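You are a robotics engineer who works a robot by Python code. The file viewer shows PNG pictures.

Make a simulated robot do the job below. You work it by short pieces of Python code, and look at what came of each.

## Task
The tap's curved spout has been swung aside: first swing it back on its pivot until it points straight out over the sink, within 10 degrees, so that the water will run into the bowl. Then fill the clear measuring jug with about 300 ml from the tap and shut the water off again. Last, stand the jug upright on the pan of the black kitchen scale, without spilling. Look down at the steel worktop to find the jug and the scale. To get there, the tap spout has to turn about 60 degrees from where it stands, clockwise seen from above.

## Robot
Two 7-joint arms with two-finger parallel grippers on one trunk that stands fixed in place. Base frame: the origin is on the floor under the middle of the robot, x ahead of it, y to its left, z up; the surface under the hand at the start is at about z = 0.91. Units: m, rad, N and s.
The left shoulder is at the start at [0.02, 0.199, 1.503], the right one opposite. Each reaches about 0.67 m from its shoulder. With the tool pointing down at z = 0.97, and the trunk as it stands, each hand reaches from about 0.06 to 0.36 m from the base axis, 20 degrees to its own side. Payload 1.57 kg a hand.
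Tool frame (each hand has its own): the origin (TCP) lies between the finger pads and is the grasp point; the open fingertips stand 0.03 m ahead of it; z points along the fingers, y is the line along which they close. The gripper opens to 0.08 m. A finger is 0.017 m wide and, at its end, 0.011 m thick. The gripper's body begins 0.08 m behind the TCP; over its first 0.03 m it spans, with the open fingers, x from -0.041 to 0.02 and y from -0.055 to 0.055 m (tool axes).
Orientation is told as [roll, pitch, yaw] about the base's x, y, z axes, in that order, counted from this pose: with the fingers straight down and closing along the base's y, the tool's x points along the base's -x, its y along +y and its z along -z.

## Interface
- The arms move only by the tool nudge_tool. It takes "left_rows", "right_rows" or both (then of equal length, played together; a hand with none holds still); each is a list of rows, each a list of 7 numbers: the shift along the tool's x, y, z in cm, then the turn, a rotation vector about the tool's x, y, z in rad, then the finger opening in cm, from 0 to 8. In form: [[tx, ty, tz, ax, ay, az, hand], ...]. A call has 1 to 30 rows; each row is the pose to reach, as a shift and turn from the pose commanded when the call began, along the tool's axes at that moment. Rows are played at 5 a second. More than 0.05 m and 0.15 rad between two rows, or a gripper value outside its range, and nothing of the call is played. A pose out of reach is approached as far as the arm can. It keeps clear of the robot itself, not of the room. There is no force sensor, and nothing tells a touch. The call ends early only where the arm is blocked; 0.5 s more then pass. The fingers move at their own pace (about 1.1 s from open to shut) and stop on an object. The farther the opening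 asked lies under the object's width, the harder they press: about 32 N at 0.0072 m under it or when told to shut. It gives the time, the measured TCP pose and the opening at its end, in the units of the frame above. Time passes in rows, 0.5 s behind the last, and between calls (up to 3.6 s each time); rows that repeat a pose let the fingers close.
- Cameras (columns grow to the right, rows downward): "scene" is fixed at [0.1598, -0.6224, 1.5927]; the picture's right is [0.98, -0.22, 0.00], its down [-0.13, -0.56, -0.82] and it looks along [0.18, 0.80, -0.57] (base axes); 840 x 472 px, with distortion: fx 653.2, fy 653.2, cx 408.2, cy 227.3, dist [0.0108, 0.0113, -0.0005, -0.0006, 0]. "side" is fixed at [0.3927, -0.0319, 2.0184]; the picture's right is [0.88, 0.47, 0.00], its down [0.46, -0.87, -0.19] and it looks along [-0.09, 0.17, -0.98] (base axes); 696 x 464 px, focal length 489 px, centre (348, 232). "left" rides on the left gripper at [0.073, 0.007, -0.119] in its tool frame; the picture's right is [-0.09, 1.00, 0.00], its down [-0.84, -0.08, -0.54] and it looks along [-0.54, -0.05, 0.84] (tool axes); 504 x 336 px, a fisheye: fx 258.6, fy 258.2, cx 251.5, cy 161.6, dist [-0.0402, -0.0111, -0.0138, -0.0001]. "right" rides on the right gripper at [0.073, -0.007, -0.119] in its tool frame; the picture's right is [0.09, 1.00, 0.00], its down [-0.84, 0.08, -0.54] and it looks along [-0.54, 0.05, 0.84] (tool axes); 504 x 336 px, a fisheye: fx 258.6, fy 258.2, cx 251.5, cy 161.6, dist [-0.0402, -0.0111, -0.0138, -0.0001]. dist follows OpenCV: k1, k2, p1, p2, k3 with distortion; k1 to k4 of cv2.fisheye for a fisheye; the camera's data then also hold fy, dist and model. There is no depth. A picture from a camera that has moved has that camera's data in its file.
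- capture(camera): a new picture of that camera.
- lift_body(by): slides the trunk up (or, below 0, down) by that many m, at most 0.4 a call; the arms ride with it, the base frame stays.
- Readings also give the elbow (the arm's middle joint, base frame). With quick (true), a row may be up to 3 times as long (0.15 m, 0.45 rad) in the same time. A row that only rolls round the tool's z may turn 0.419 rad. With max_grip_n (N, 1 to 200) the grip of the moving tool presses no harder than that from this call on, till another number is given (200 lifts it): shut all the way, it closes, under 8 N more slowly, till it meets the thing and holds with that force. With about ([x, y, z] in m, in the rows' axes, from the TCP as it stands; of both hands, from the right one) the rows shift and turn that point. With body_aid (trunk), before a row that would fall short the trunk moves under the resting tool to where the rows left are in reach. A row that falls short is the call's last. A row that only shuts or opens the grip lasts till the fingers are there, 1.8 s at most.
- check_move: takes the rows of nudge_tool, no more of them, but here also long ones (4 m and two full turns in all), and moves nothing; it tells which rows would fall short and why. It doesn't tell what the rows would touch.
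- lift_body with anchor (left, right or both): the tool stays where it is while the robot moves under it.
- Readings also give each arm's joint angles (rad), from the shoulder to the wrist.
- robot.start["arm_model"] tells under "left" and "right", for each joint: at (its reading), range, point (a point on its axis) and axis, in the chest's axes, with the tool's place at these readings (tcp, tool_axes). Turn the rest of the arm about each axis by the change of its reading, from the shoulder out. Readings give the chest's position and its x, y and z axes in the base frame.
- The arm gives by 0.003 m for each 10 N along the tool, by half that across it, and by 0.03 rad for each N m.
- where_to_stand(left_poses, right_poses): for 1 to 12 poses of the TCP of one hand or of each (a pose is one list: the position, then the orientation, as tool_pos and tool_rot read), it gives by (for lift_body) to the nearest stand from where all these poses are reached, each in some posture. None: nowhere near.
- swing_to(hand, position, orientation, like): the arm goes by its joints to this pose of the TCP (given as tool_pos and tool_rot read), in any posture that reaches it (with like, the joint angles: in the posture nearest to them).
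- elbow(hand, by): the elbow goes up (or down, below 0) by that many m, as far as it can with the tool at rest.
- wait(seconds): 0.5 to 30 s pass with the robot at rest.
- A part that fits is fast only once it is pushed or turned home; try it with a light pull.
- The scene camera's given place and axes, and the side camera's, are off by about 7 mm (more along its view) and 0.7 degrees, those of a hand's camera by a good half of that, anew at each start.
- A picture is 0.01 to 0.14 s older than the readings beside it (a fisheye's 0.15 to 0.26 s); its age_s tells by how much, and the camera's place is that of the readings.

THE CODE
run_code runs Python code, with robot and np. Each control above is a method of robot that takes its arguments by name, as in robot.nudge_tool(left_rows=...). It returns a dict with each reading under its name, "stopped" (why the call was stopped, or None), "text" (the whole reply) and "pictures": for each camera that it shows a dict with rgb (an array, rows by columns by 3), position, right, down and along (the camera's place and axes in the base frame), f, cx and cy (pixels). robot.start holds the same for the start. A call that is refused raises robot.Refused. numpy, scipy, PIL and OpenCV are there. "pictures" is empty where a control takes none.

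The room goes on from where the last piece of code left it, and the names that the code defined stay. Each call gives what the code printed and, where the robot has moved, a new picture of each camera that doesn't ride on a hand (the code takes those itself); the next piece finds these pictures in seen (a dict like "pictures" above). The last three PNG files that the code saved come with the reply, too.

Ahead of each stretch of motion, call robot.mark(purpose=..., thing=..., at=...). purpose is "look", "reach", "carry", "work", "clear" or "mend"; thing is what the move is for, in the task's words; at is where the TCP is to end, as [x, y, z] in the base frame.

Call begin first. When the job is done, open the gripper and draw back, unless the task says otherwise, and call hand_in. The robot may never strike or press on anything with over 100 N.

Request:
begin()

```text
The code runs in /workdir/runs/start0.
time_s: 0.0
left_tool_pos: [0.2621, 0.3681, 1.3323]
left_tool_rot: [-0.001, 0.0, 0.0]
left_width: 0.0799
left_joint angles: [0.429, 1.405, -0.152, 1.972, 1.539, -1.888, 0.445]
left_elbow: [0.0575, 0.4361, 1.4734]
right_tool_pos: [0.3479, 0.0329, 1.3587]
right_tool_rot: [0.0, -0.002, 0.0]
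right_width: 0.0799
right_joint angles: [1.47, -0.086, -1.126, 1.229, 1.307, -1.957, 1.241]
right_elbow: [0.2561, -0.1557, 1.4909]
trunk travel left (down, up): [-0.878, 0.362]
chest position: [0.0009, 0.0005, 1.5025]
chest axes: [[1.0, 0.0004, 0.0], [-0.0004, 1.0, 0.0], [0.0, 0.0, 1.0]]
at 0 s; pictures: scene, side
```

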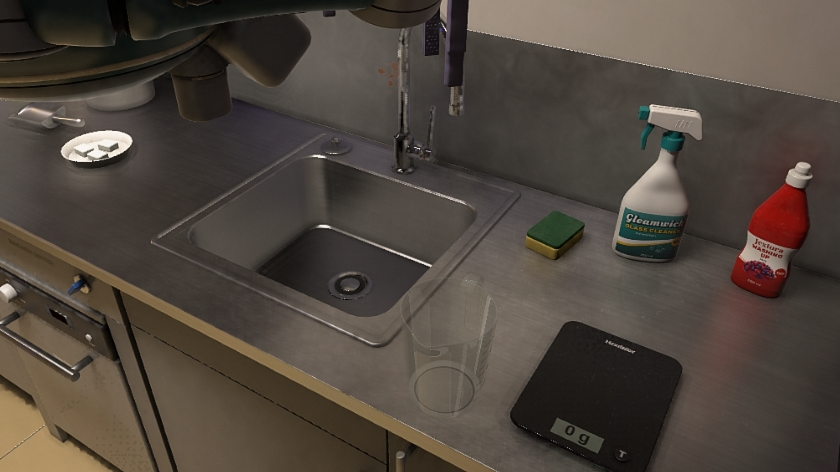

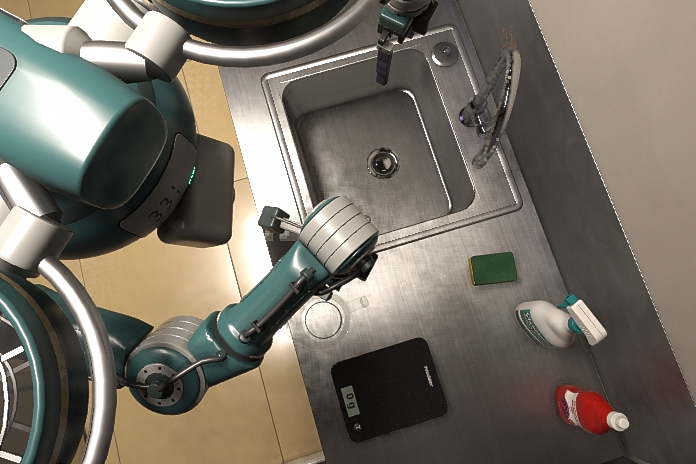

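```python
import numpy as np, cv2, json
from PIL import Image
print(robot.start.keys())
print({k:v for k,v in robot.start.items() if k not in('pictures','text')})
P0={}
for c in ['scene','side','left','right']:
    r=robot.capture(camera=c)
    P0[c]=r['pictures'][c]
    print(c,{k:v for k,v in P0[c].items() if k!='rgb'})
def save(p,name,box=None,s=1):
    im=Image.fromarray(p['rgb'] if isinstance(p,dict) else p)
    if box: im=im.crop(box)
    im=im.resize((int(im.width*s),int(im.height*s)),Image.LANCZOS)
    im.save(name)
save(P0['left'],'l.png',s=2); save(P0['right'],'r.png',s=2); save(P0['scene'],'sc.png',s=2)
```

```text
dict_keys(['stopped', 'text', 'time_s', 'left_tool_pos', 'left_tool_rot', 'left_width', 'left_joint angles', 'left_elbow', 'right_tool_pos', 'right_tool_rot', 'right_width', 'right_joint angles', 'right_elbow', 'trunk travel left (down, up)', 'chest position', 'chest axes', 'pictures', 'arm_model'])
{'stopped': None, 'time_s': 0.0, 'left_tool_pos': [0.2621, 0.3681, 1.3323], 'left_tool_rot': [-0.001, 0.0, 0.0], 'left_width': 0.0799, 'left_joint angles': [0.429, 1.405, -0.152, 1.972, 1.539, -1.888, 0.445], 'left_elbow': [0.0575, 0.4361, 1.4734], 'right_tool_pos': [0.3479, 0.0329, 1.3587], 'right_tool_rot': [0.0, -0.002, 0.0], 'right_width': 0.0799, 'right_joint angles': [1.47, -0.086, -1.126, 1.229, 1.307, -1.957, 1.241], 'right_elbow': [0.2561, -0.1557, 1.4909], 'trunk travel left (down, up)': [-0.878, 0.362], 'chest position': [0.0009, 0.0005, 1.5025], 'chest axes': [[1.0, 0.0004, 0.0], [-0.0004, 1.0, 0.0], [0.0, 0.0, 1.0]], 'arm_model': {'left': {'at': [0.4297, 1.40569, -0.15254, 1.97222, 1.53903, -1.8881, 0.44471], 'range': [[-1.15192, 2.96706], [-0.40143, 2.56563], [-2.56563, 2.56563], [0.03491, 2.51327], [-2.86234, 2.86234], [-2.00713, 2.00713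], [-3.00197, 3.00197]], 'point': [[0.02, 0.1378, 0.0], [0.02, 0.1989, 0.0], [0.0249, 0.2697, -0.0107], [0.0616, 0.4342, -0.0285], [0.1337, 0.4289, -0.0073], [0.2625, 0.3676, 0.0396], [0.2625, 0.3676, -0.0154]], 'axis': [[0.0, -1.0, 0.0], [0.9091, 0.0, 0.4166], [-0.0685, -0.9864, 0.1494], [0.268, -0.1624, -0.9496], [-0.8579, 0.4084, -0.3119], [-0.4298, -0.9029, -0.0002], [0.0, -0.0002, 1.0]], 'slides': [False, False, False, False, False, False, False], 'tcp': [0.2625, 0.3676, -0.1704], 'tool_axes': [[-1.0, -0.0004, 0.0], [-0.0004, 1.0, 0.0002], [0.0, 0.0002, -1.0]]}, 'right': {'at': [1.47009, -0.08604, -1.12591, 1.22924, 1.30708, -1.95721, 1.24023], 'range': [[-1.15192, 2.96706], [-0.40143, 2.56563], [-2.56563, 2.56563], [0.03491, 2.51327], [-2.86234, 2.86234], [-2.00713, 2.00713], [-3.00197, 3.00197]], 'point': [[0.02, -0.1378, 0.0], [0.02, -0.1989, 0.0], [0.0911, -0.1928, -0.0072], [0.2562, -0.1548, -0.0125], [0.3022, -0.0987, 0.0078], [0.3473, 0.0328, 0.0645], [0.3473, 0.0328, 0.0095]], 'axis': [[0.0, -1.0, 0.0], [-0.1006, 0.0, -0.9949], [0.9912, 0.0859, -0.1002], [0.1276, -0.4288, 0.8943], [0.3002, 0.8761, 0.3773], [0.9459, -0.3245, 0.001], [0.0011, 0.0, -1.0]], 'slides': [False, False, False, False, False, False, False], 'tcp': [0.3475, 0.0329, -0.1455], 'tool_axes': [[-1.0, 0.0, -0.0011], [0.0, 1.0, 0.0], [0.0011, 0.0, -1.0]]}}}
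scene {'position': array([ 0.1598, -0.6224,  1.5927]), 'right': array([ 0.9752, -0.2213,  0.    ]), 'down': array([-0.1272, -0.5604, -0.8184]), 'along': array([ 0.1811,  0.7981, -0.5747]), 'f': 653.2, 'cx': 408.2, 'cy': 227.3, 'fy': 653.2, 'dist': array([ 0.0108,  0.0113, -0.0005, -0.0006,  0.    ]), 'model': 'radial', 'age_s': 0.07}
side {'position': array([ 0.3927, -0.0319,  2.0184]), 'right': array([0.8838, 0.4679, 0.    ]), 'down': array([ 0.4594, -0.8677, -0.1896]), 'along': array([-0.0887,  0.1676, -0.9819]), 'f': 489.1, 'cx': 348.0, 'cy': 232.0, 'age_s': 0.066}
left {'position': array([0.1892, 0.3746, 1.4515]), 'right': array([0.0915, 0.9958, 0.0013]), 'down': array([ 0.8365, -0.0776,  0.5425]), 'along': array([ 0.5402, -0.0486, -0.8401]), 'f': 258.6, 'cx': 251.5, 'cy': 161.6, 'fy': 258.2, 'dist': array([-0.0402, -0.0111, -0.0138, -0.0001]), 'model': 'fisheye', 'age_s': 0.174}
right {'position': array([0.2745, 0.0259, 1.4767]), 'right': array([-9.230e-02,  9.957e-01,  5.000e-04]), 'down': array([0.837 , 0.0773, 0.5418]), 'along': array([ 0.5394,  0.0505, -0.8405]), 'f': 258.6, 'cx': 251.5, 'cy': 161.6, 'fy': 258.2, 'dist': array([-0.0402, -0.0111, -0.0138, -0.0001]), 'model': 'fisheye', 'age_s': 0.19}
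at 0 s; pictures: l.png, r.png, sc.png
```

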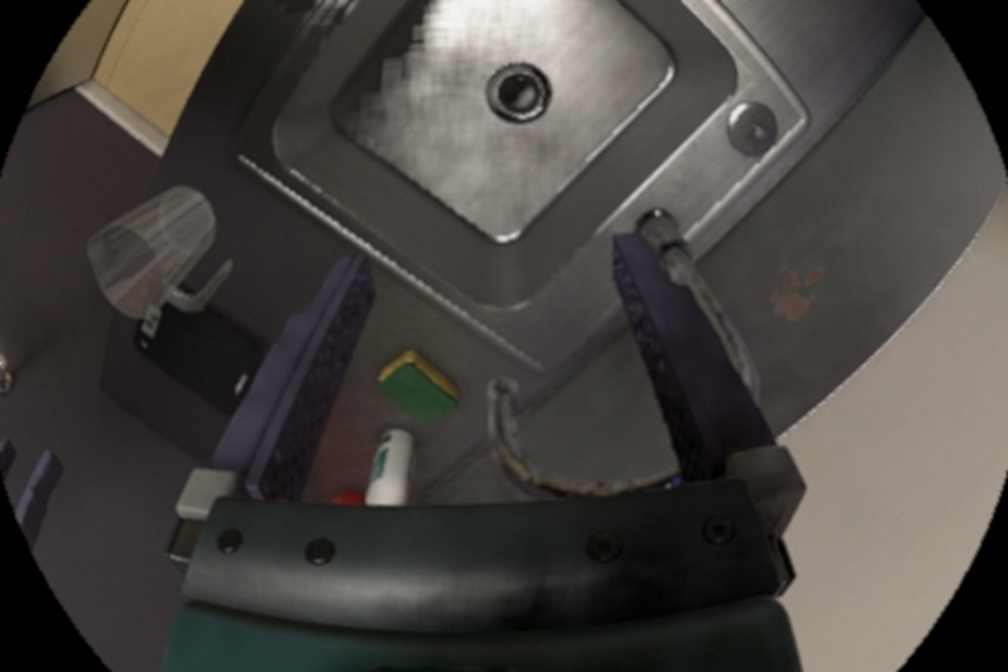

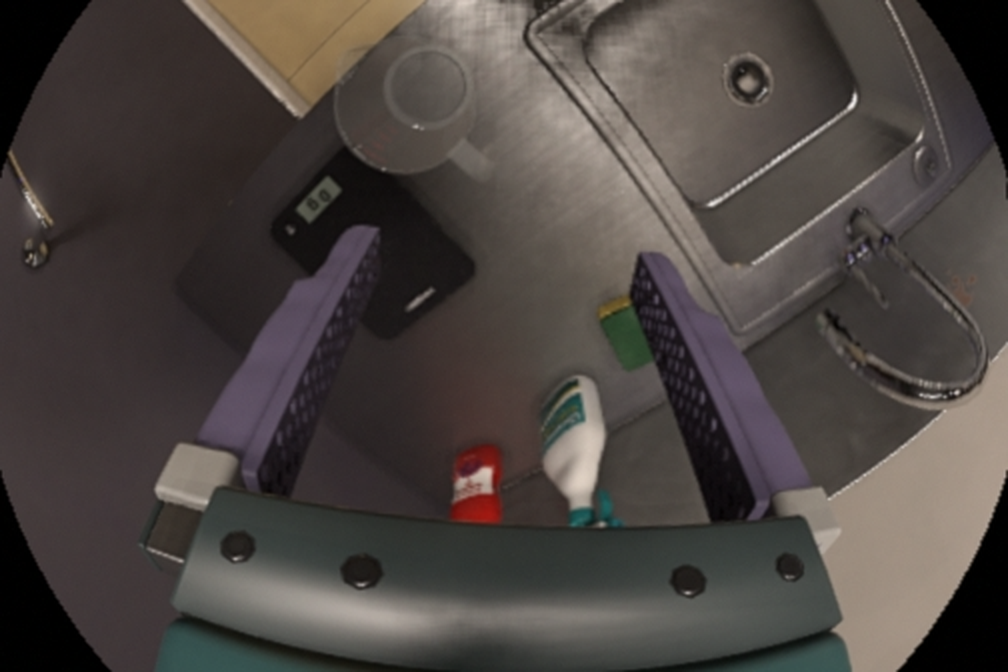

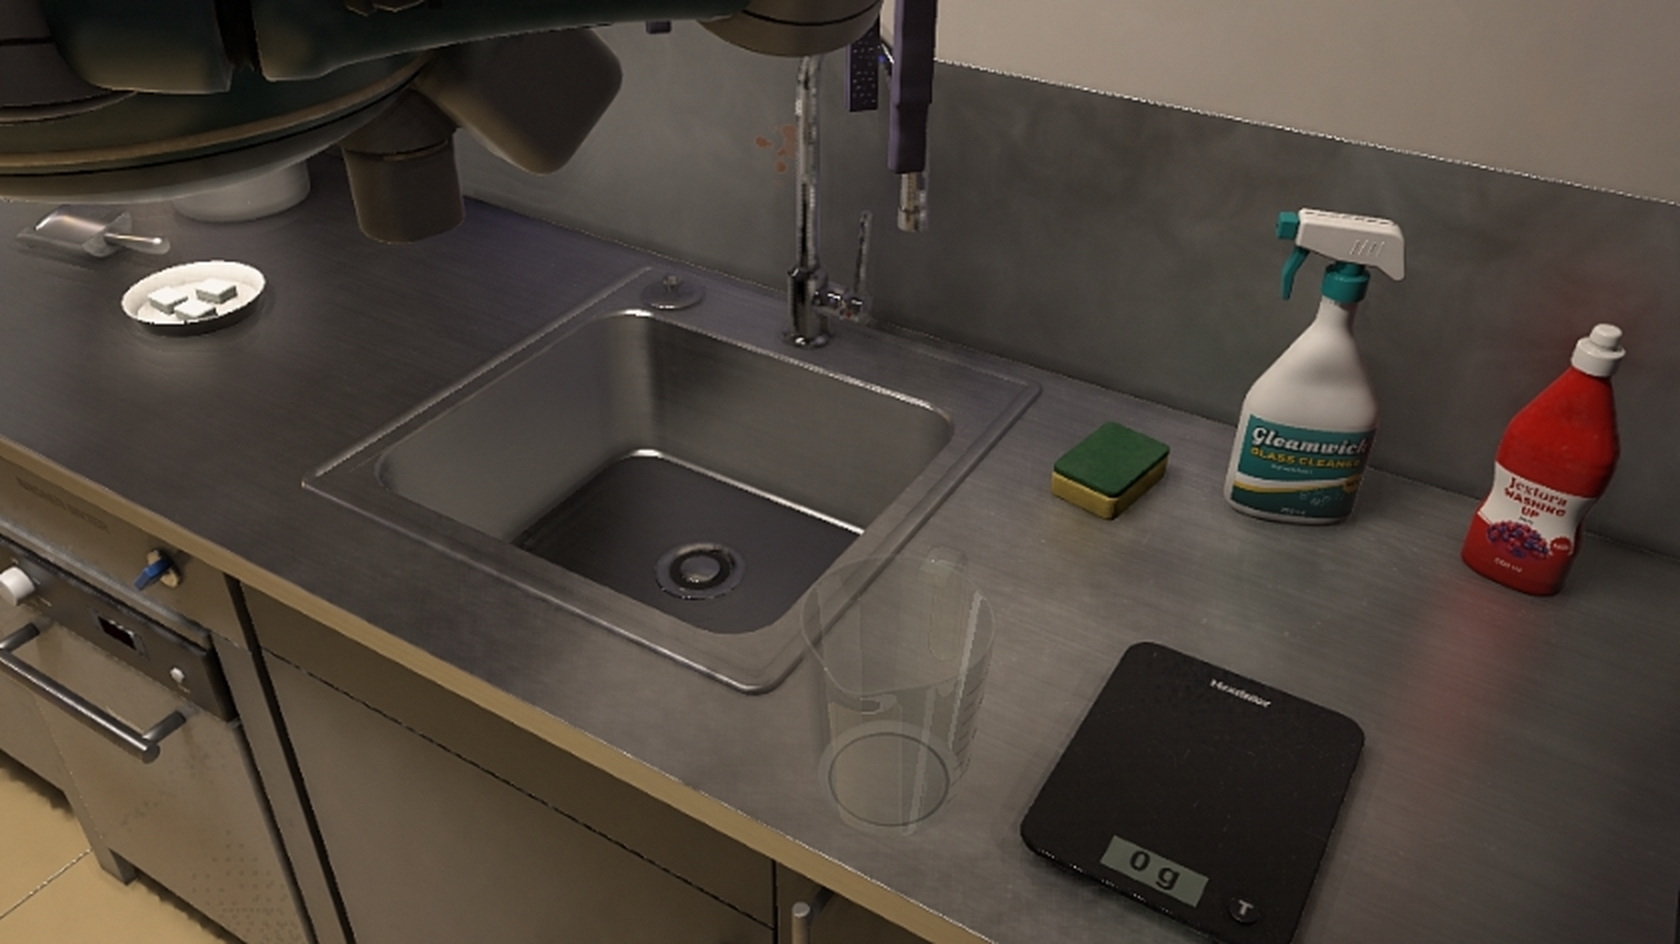

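```python
def ray(p,u,v):
    f=p['f']; fy=p.get('fy',f)
    K=np.array([[f,0,p['cx']],[0,fy,p['cy']],[0,0,1.]])
    pt=np.array([[[u,v]]],float)
    m=p.get('model')
    if m=='fisheye': x,y=cv2.fisheye.undistortPoints(pt,K,np.array(p['dist'],float))[0,0]
    elif 'dist' in p: x,y=cv2.undistortPoints(pt,K,np.array(p['dist'],float))[0,0]
    else: x,y=(u-p['cx'])/f,(v-p['cy'])/fy
    d=x*np.array(p['right'])+y*np.array(p['down'])+np.array(p['along'])
    return np.array(p['position'],float),d/np.linalg.norm(d)
def proj(p,X):
    X=np.atleast_2d(np.array(X,float))-np.array(p['position'])
    c=np.stack([X@np.array(p['right']),X@np.array(p['down']),X@np.array(p['along'])],1)
    f=p['f']; fy=p.get('fy',f)
    K=np.array([[f,0,p['cx']],[0,fy,p['cy']],[0,0,1.]])
    m=p.get('model')
    if m=='fisheye':
        r=np.hypot(c[:,0],c[:,1])+1e-12; th=np.arctan2(r,c[:,2]); k=p['dist']
        td=th*(1+k[0]*th**2+k[1]*th**4+k[2]*th**6+k[3]*th**8)
        return np.stack([f*td*c[:,0]/r+p['cx'],fy*td*c[:,1]/r+p['cy']],1)
    d=np.array(p['dist'],float) if 'dist' in p else np.zeros(5)
    return cv2.projectPoints(c.reshape(-1,1,3),np.zeros(3),np.zeros(3),K,d)[0].reshape(-1,2)
def onz(p,u,v,z):
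    o,d=ray(p,u,v); return o+d*(z-o[2])/d[2]
def tri(obs):
    A=np.zeros((3,3));b=np.zeros(3);rs=[]
    for p,u,v in obs:
        o,d=ray(p,u,v); M=np.eye(3)-np.outer(d,d); A+=M;b+=M@o; rs.append((o,d))
    X=np.linalg.solve(A,b)
    return X,[round(float(np.linalg.norm(np.cross(X-o,d))),4) for o,d in rs]
from PIL import ImageDraw
def zoom(p,name,box,s,grid=10,pts=None,gain=1.0,gamma=1.0):
    a=(p['rgb'] if isinstance(p,dict) else p).astype(float)
    a=np.clip(255*((a/255)*gain)**gamma,0,255).astype(np.uint8)
    im=Image.fromarray(a).crop(box)
    im=im.resize((int(im.width*s),int(im.height*s)),Image.BICUBIC)
    d=ImageDraw.Draw(im)
    if grid:
        for u in range((box[0]//grid+1)*grid,box[2],grid):
            x=(u-box[0]+.5)*s; d.line([(x,0),(x,8)],fill=(255,255,0)); d.text((x+2,8),str(u),fill=(255,255,0))
        for v in range((box[1]//grid+1)*grid,box[3],grid):
            y=(v-box[1]+.5)*s; d.line([(0,y),(8,y)],fill=(255,255,0)); d.text((10,y-5),str(v),fill=(255,255,0))
    if pts is not None:
        for u,v in pts:
            x=(u-box[0]+.5)*s;y=(v-box[1]+.5)*s; d.ellipse([x-1.5,y-1.5,x+1.5,y+1.5],fill=(255,0,0))
    im.save(name)
zoom(P0['scene'],'a.png',(360,0,500,190),6,gain=1.4)
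zoom(P0['side'],'b.png',(430,25,550,185),7,gain=1.3)
zoom(P0['scene'],'c.png',(385,255,525,430),6,gain=1.5)
```

```text
at 0 s; pictures: a.png, b.png, c.png
```

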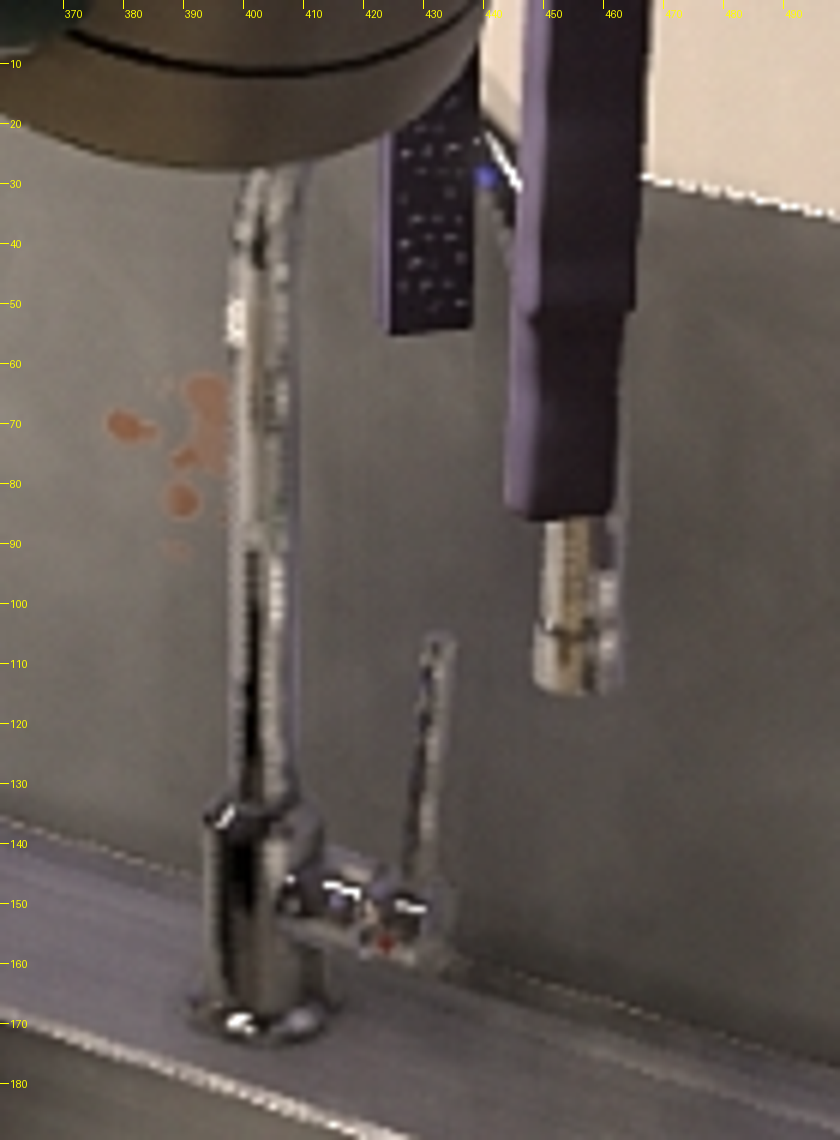

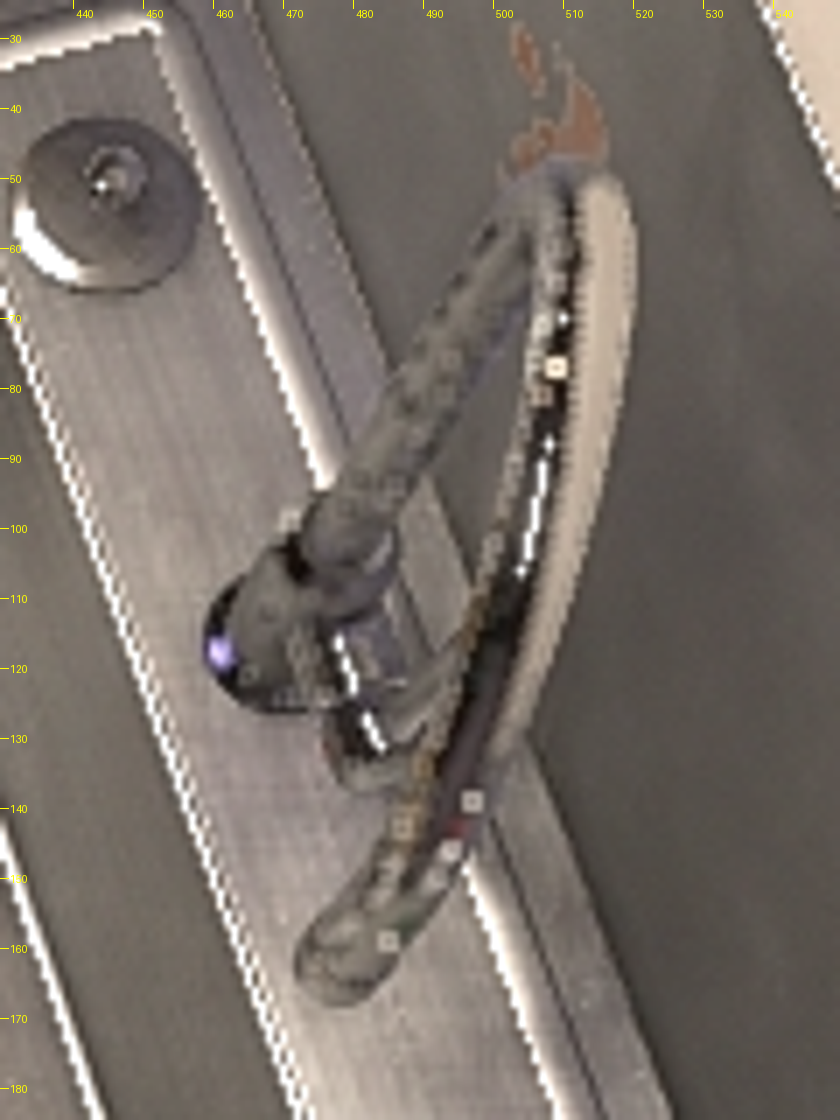

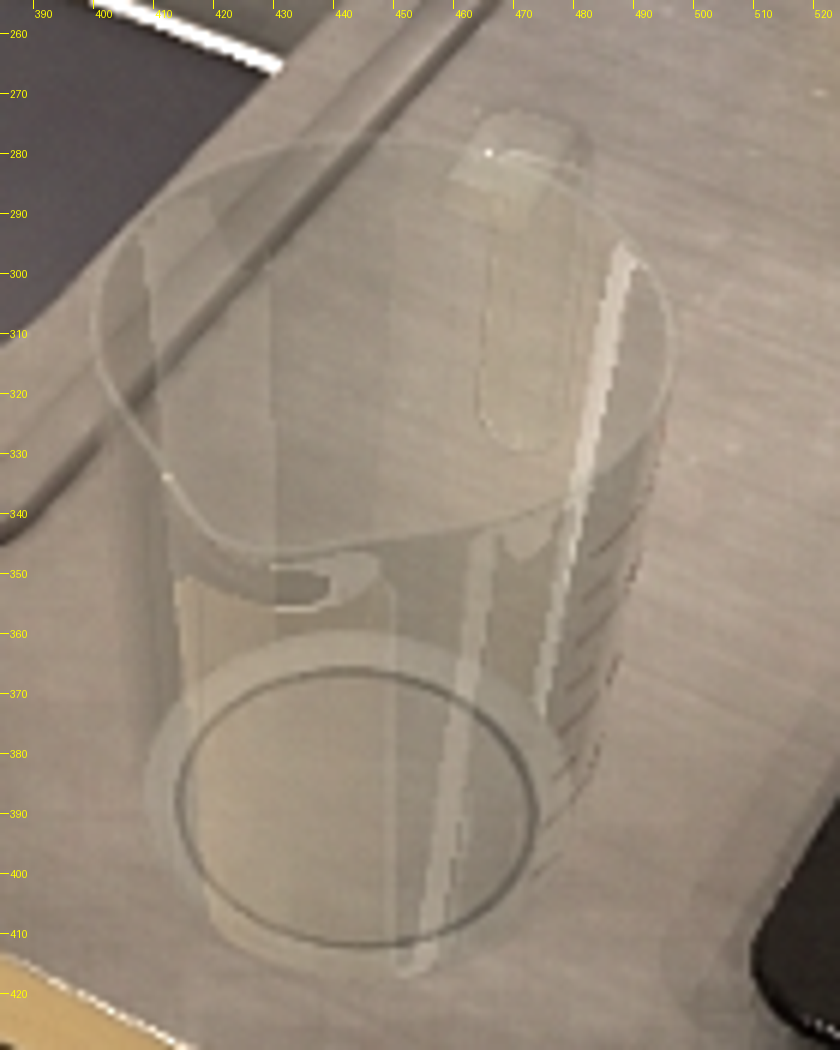

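```python
zoom(P0['side'],'a.png',(280,270,460,450),6,gain=1.0,gamma=1.5)
zoom(P0['right'],'b.png',(390,80,504,215),8,gain=1.5)
zoom(P0['right'],'c.png',(125,5,265,180),6,gain=1.7)
```

```text
at 0 s; pictures: a.png, b.png, c.png
```

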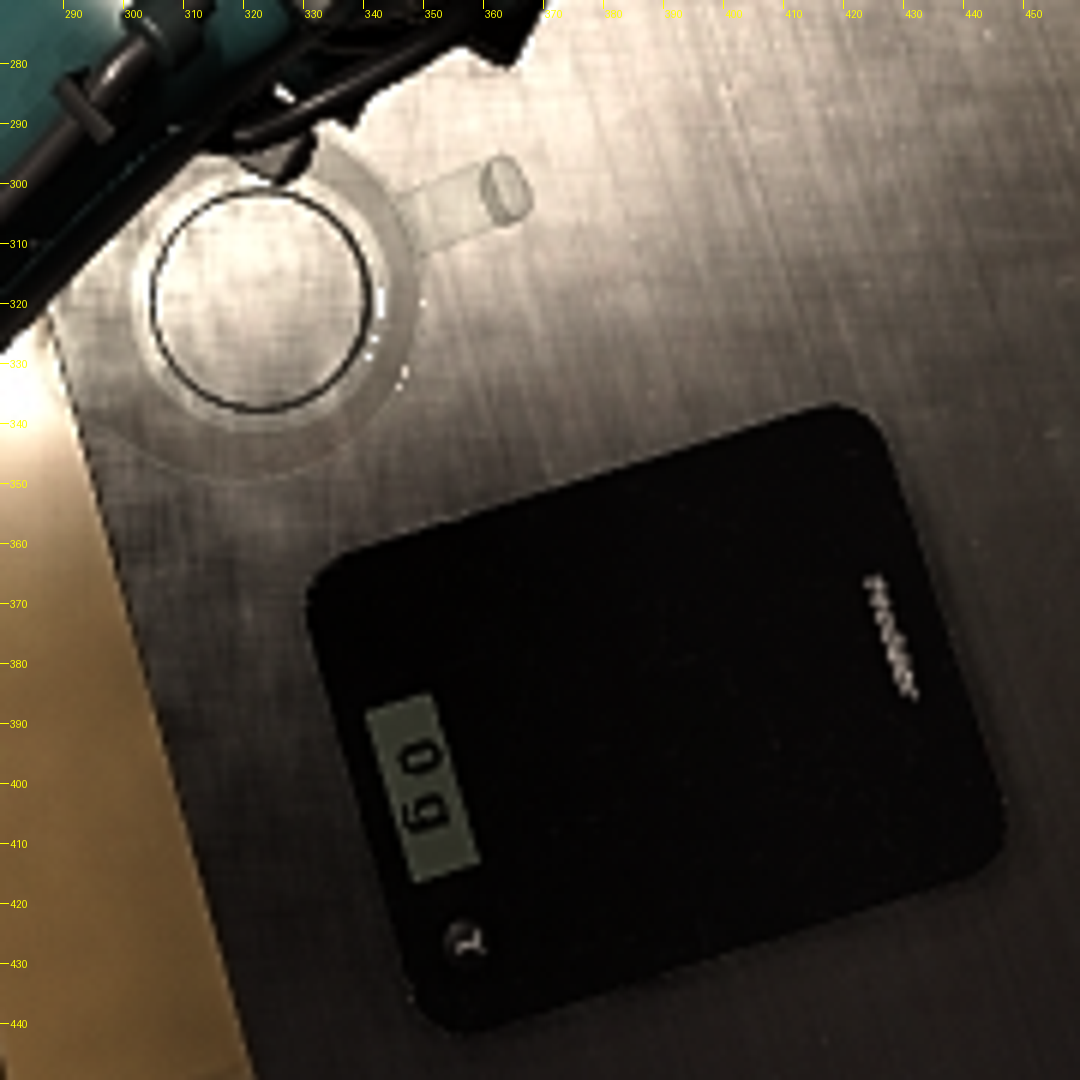

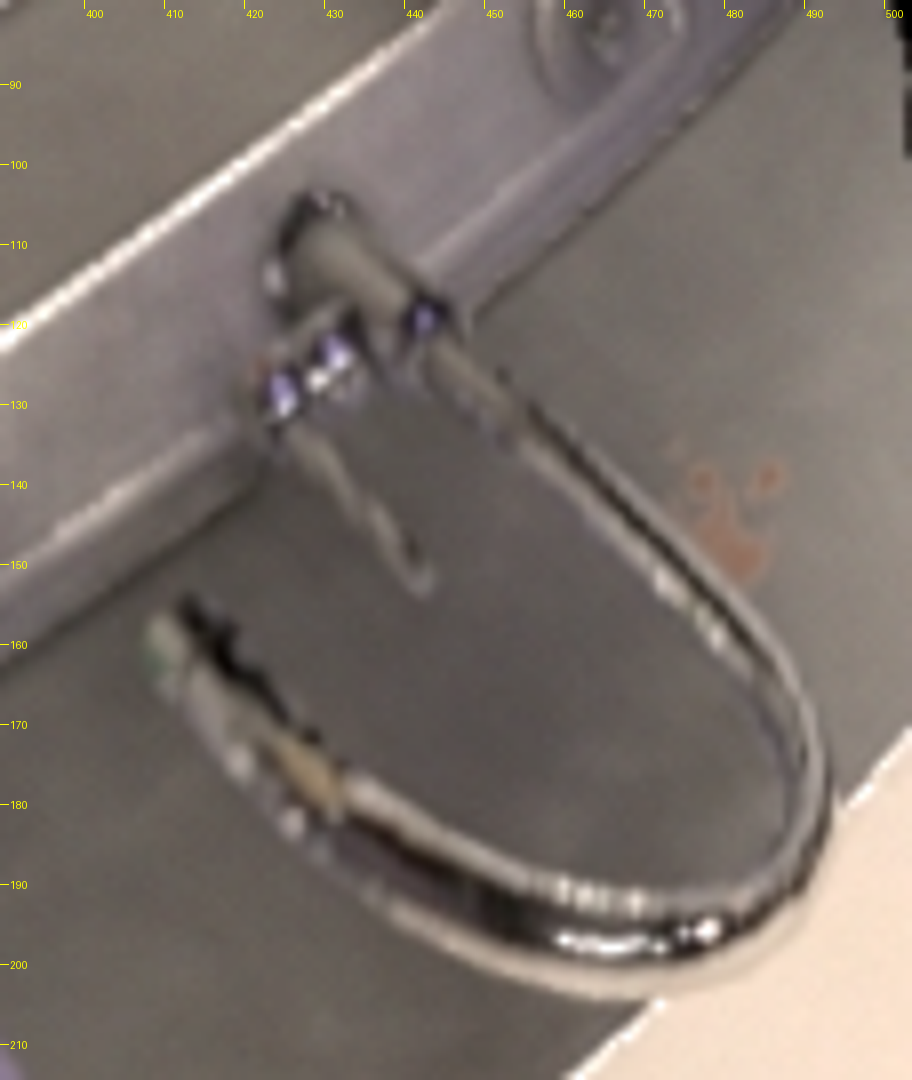

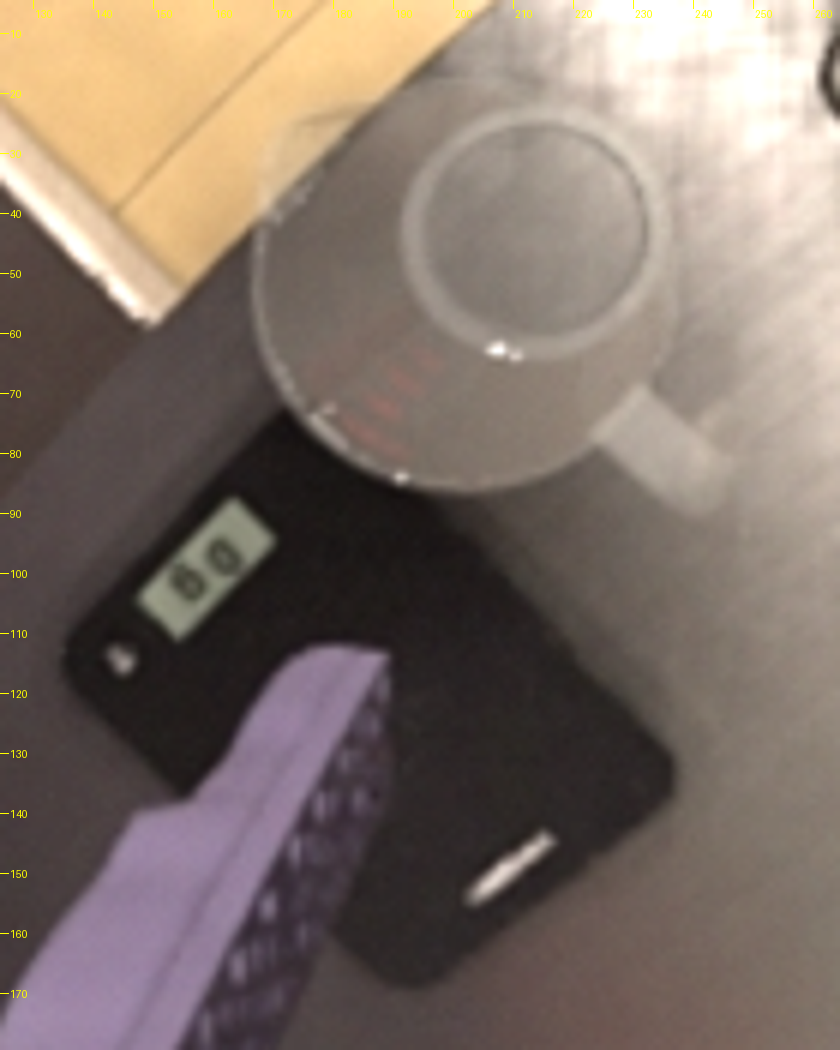

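```python
zoom(P0['left'],'a.png',(230,85,400,260),6,gain=1.5)
zoom(P0['left'],'b.png',(30,80,150,220),7,gain=1.7)
zoom(P0['side'],'c.png',(240,0,560,290),3,grid=20,gain=1.0)
```

```text
at 0 s; pictures: a.png, b.png, c.png
```

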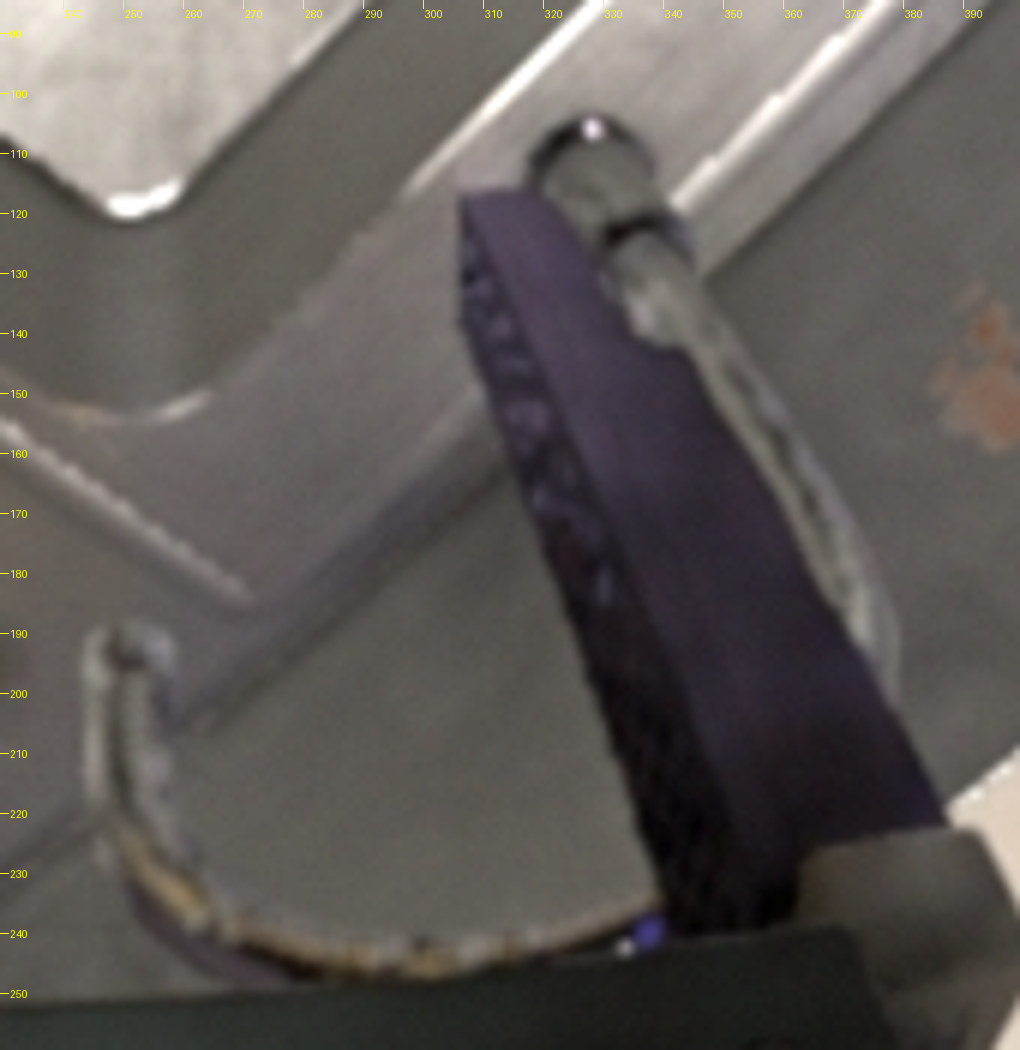

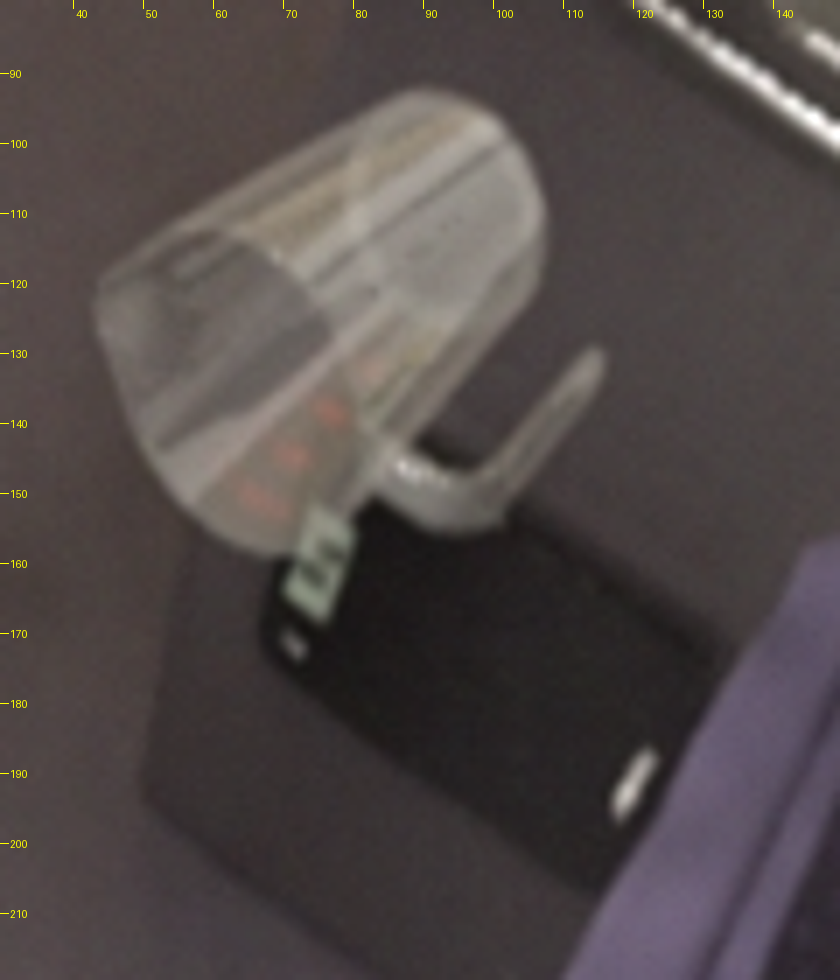

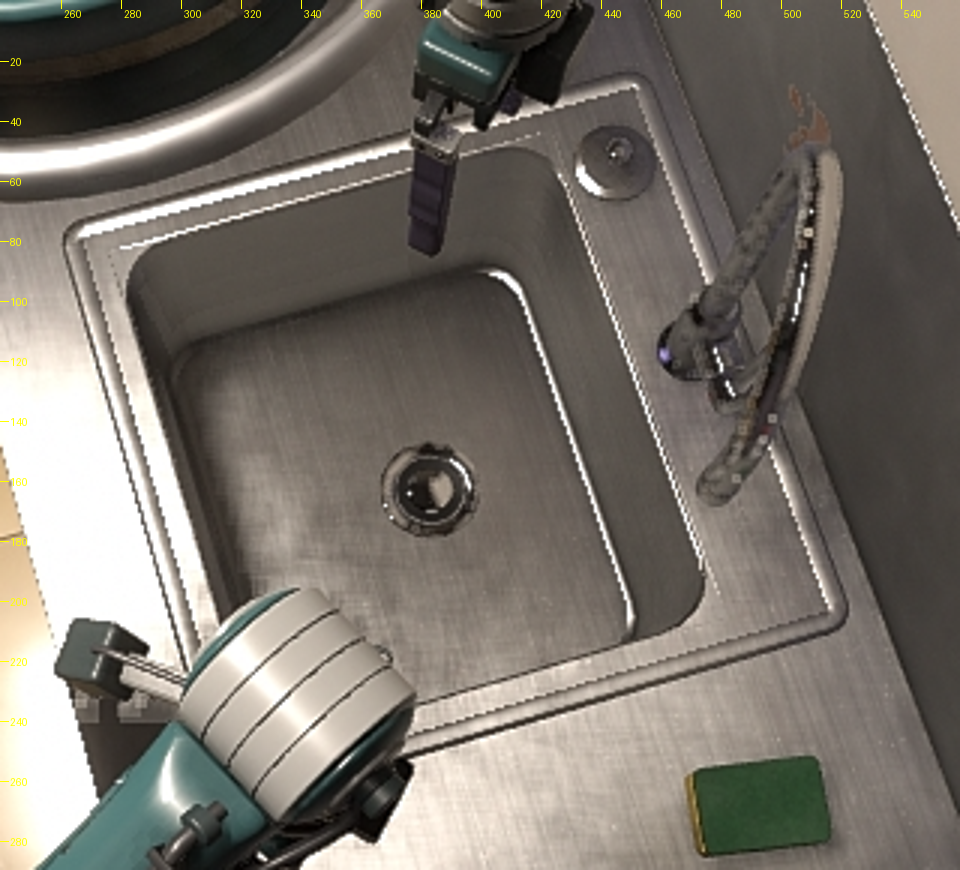

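```python
def mosaic(items,name,s=8,half=22,gain=1.4,ncol=4):
    tiles=[]
    for p,u,v in items:
        u=int(round(u));v=int(round(v))
        zoom(p,'/tmp/t.png',(u-half,v-half,u+half,v+half),s,gain=gain)
        tiles.append(Image.open('/tmp/t.png').copy())
    w=tiles[0].width; nr=(len(tiles)+ncol-1)//ncol
    M=Image.new('RGB',(w*ncol+4*ncol,w*nr+4*nr))
    for i,t in enumerate(tiles): M.paste(t,((i%ncol)*(w+4),(i//ncol)*(w+4)))
    M.save(name)
S,D,L,R=P0['scene'],P0['side'],P0['left'],P0['right']
mosaic([(S,349,285),(D,382,163),(L,259,46),(R,374,39),(S,336,146),(D,445,53),(L,377,64),(R,465,82)],'a.png')
mosaic([(S,555,235),(D,493,268),(L,209,193),(R,312,166),(S,577,436),(D,350,400),(L,75,160),(R,159,99)],'b.png',half=30,s=6)
mosaic([(S,621,346),(D,428,376),(L,120,191),(R,210,149),(S,621,450),(D,357,426),(L,71,171),(R,145,114)],'c.png')
```

```text
at 0 s; pictures: b.png, t.png, c.png
```

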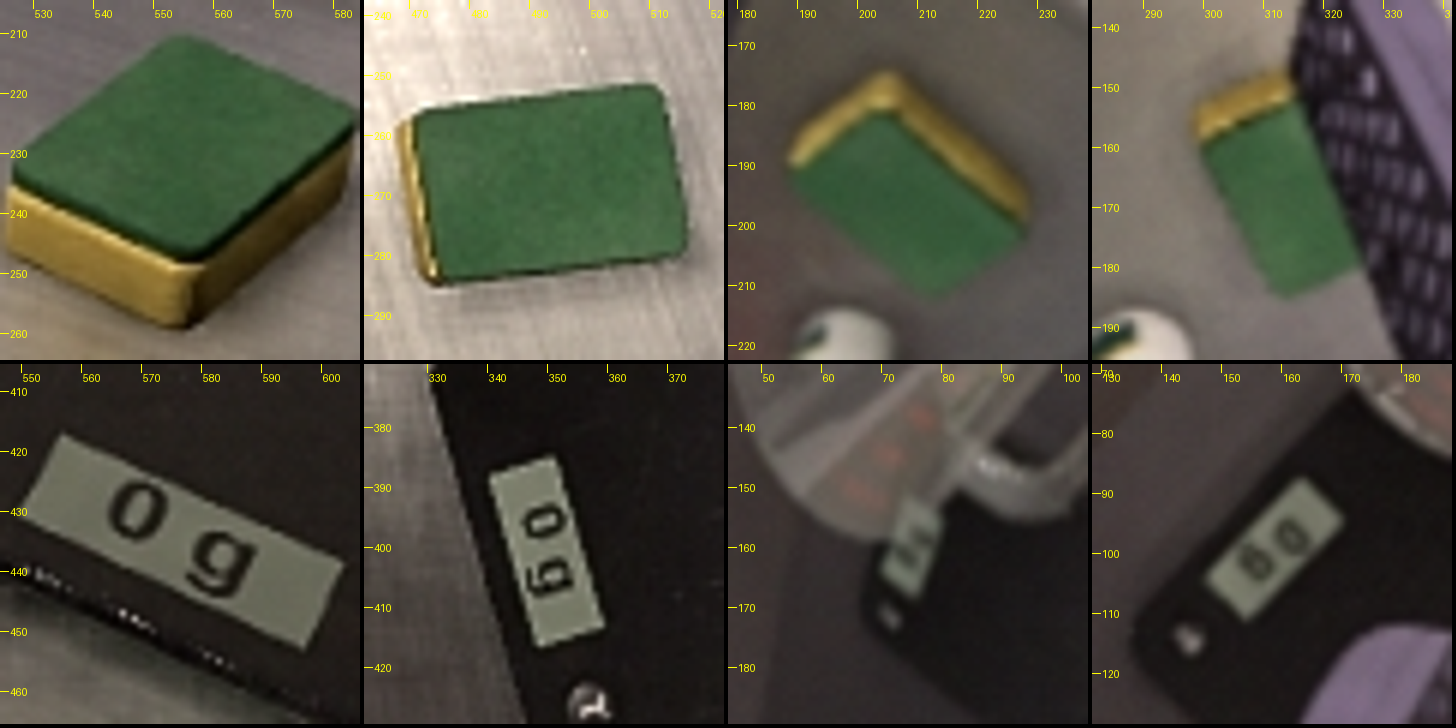

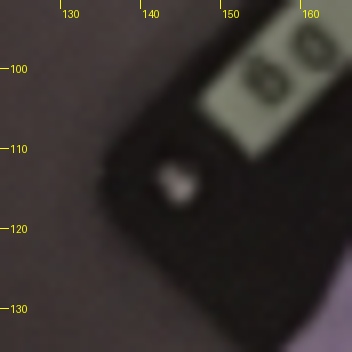

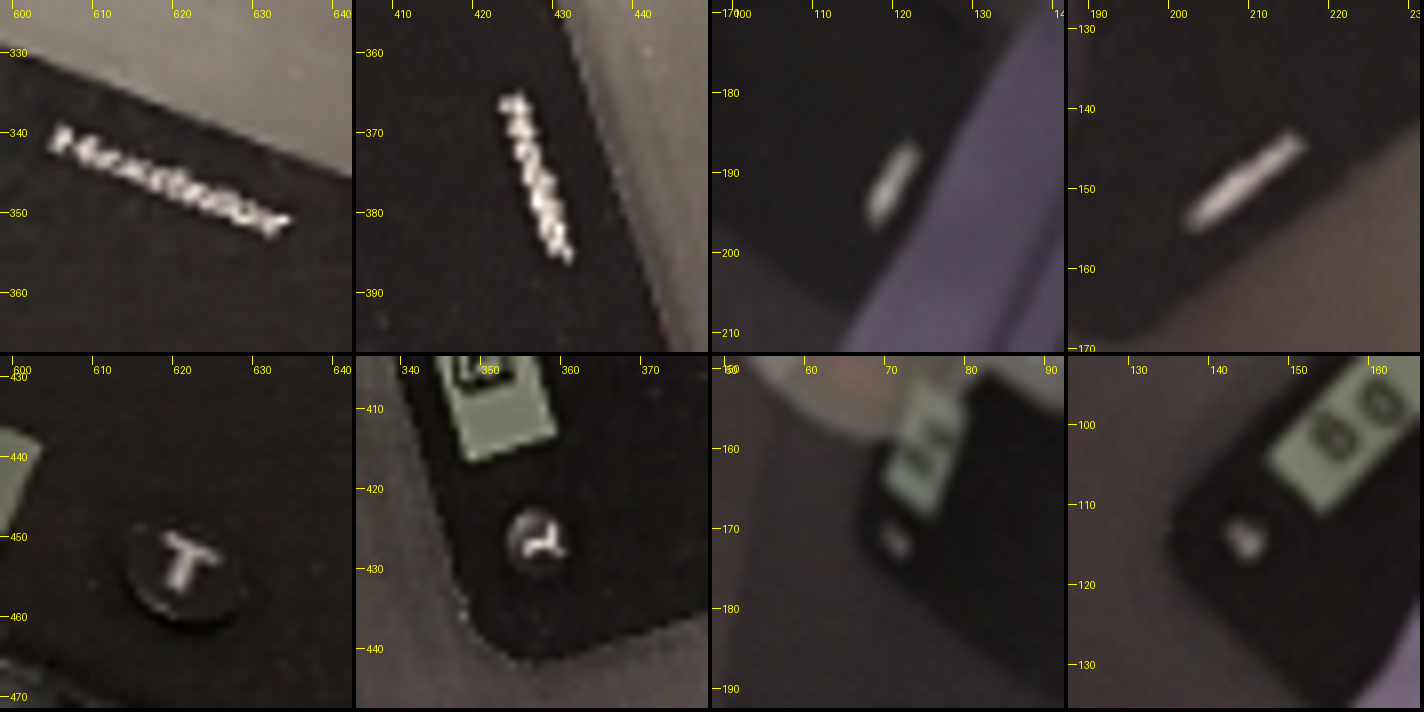

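```python
def zoomim(p,box,s,grid=10,pts=None,gain=1.0,gamma=1.0):
    a=(p['rgb'] if isinstance(p,dict) else p).astype(float)
    a=np.clip(255*((a/255)*gain)**gamma,0,255).astype(np.uint8)
    im=Image.fromarray(a).crop(box)
    im=im.resize((int(im.width*s),int(im.height*s)),Image.BICUBIC)
    d=ImageDraw.Draw(im)
    if grid:
        for u in range((box[0]//grid+1)*grid,box[2],grid):
            x=(u-box[0]+.5)*s; d.line([(x,0),(x,8)],fill=(255,255,0)); d.text((x+2,8),str(u),fill=(255,255,0))
        for v in range((box[1]//grid+1)*grid,box[3],grid):
            y=(v-box[1]+.5)*s; d.line([(0,y),(8,y)],fill=(255,255,0)); d.text((10,y-5),str(v),fill=(255,255,0))
    if pts is not None:
        for u,v in pts:
            x=(u-box[0]+.5)*s;y=(v-box[1]+.5)*s; d.ellipse([x-1.5,y-1.5,x+1.5,y+1.5],fill=(255,0,0))
    return im
def mosaic(items,name,s=8,half=22,gain=1.4,ncol=4,gamma=1.0):
    tiles=[]
    for it in items:
        p,u,v=it[:3]
        u=int(round(u));v=int(round(v))
        tiles.append(zoomim(p,(u-half,v-half,u+half,v+half),s,gain=gain,gamma=gamma,pts=it[3] if len(it)>3 else None))
    w=tiles[0].width; nr=(len(tiles)+ncol-1)//ncol
    M=Image.new('RGB',(w*ncol+4*ncol,w*nr+4*nr))
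    for i,t in enumerate(tiles): M.paste(t,((i%ncol)*(w+4),(i//ncol)*(w+4)))
    M.save(name)
mosaic([(S,349,285),(D,382,163),(L,259,46),(R,374,39),(S,336,146),(D,445,53),(L,377,64),(R,465,82)],'a.png')
mosaic([(S,388,74),(D,510,42),(L,398,146),(R,481,143),(S,403,167),(D,467,117),(L,328,113),(R,430,111)],'b.png')
```

```text
at 0 s; pictures: a.png, b.png
```

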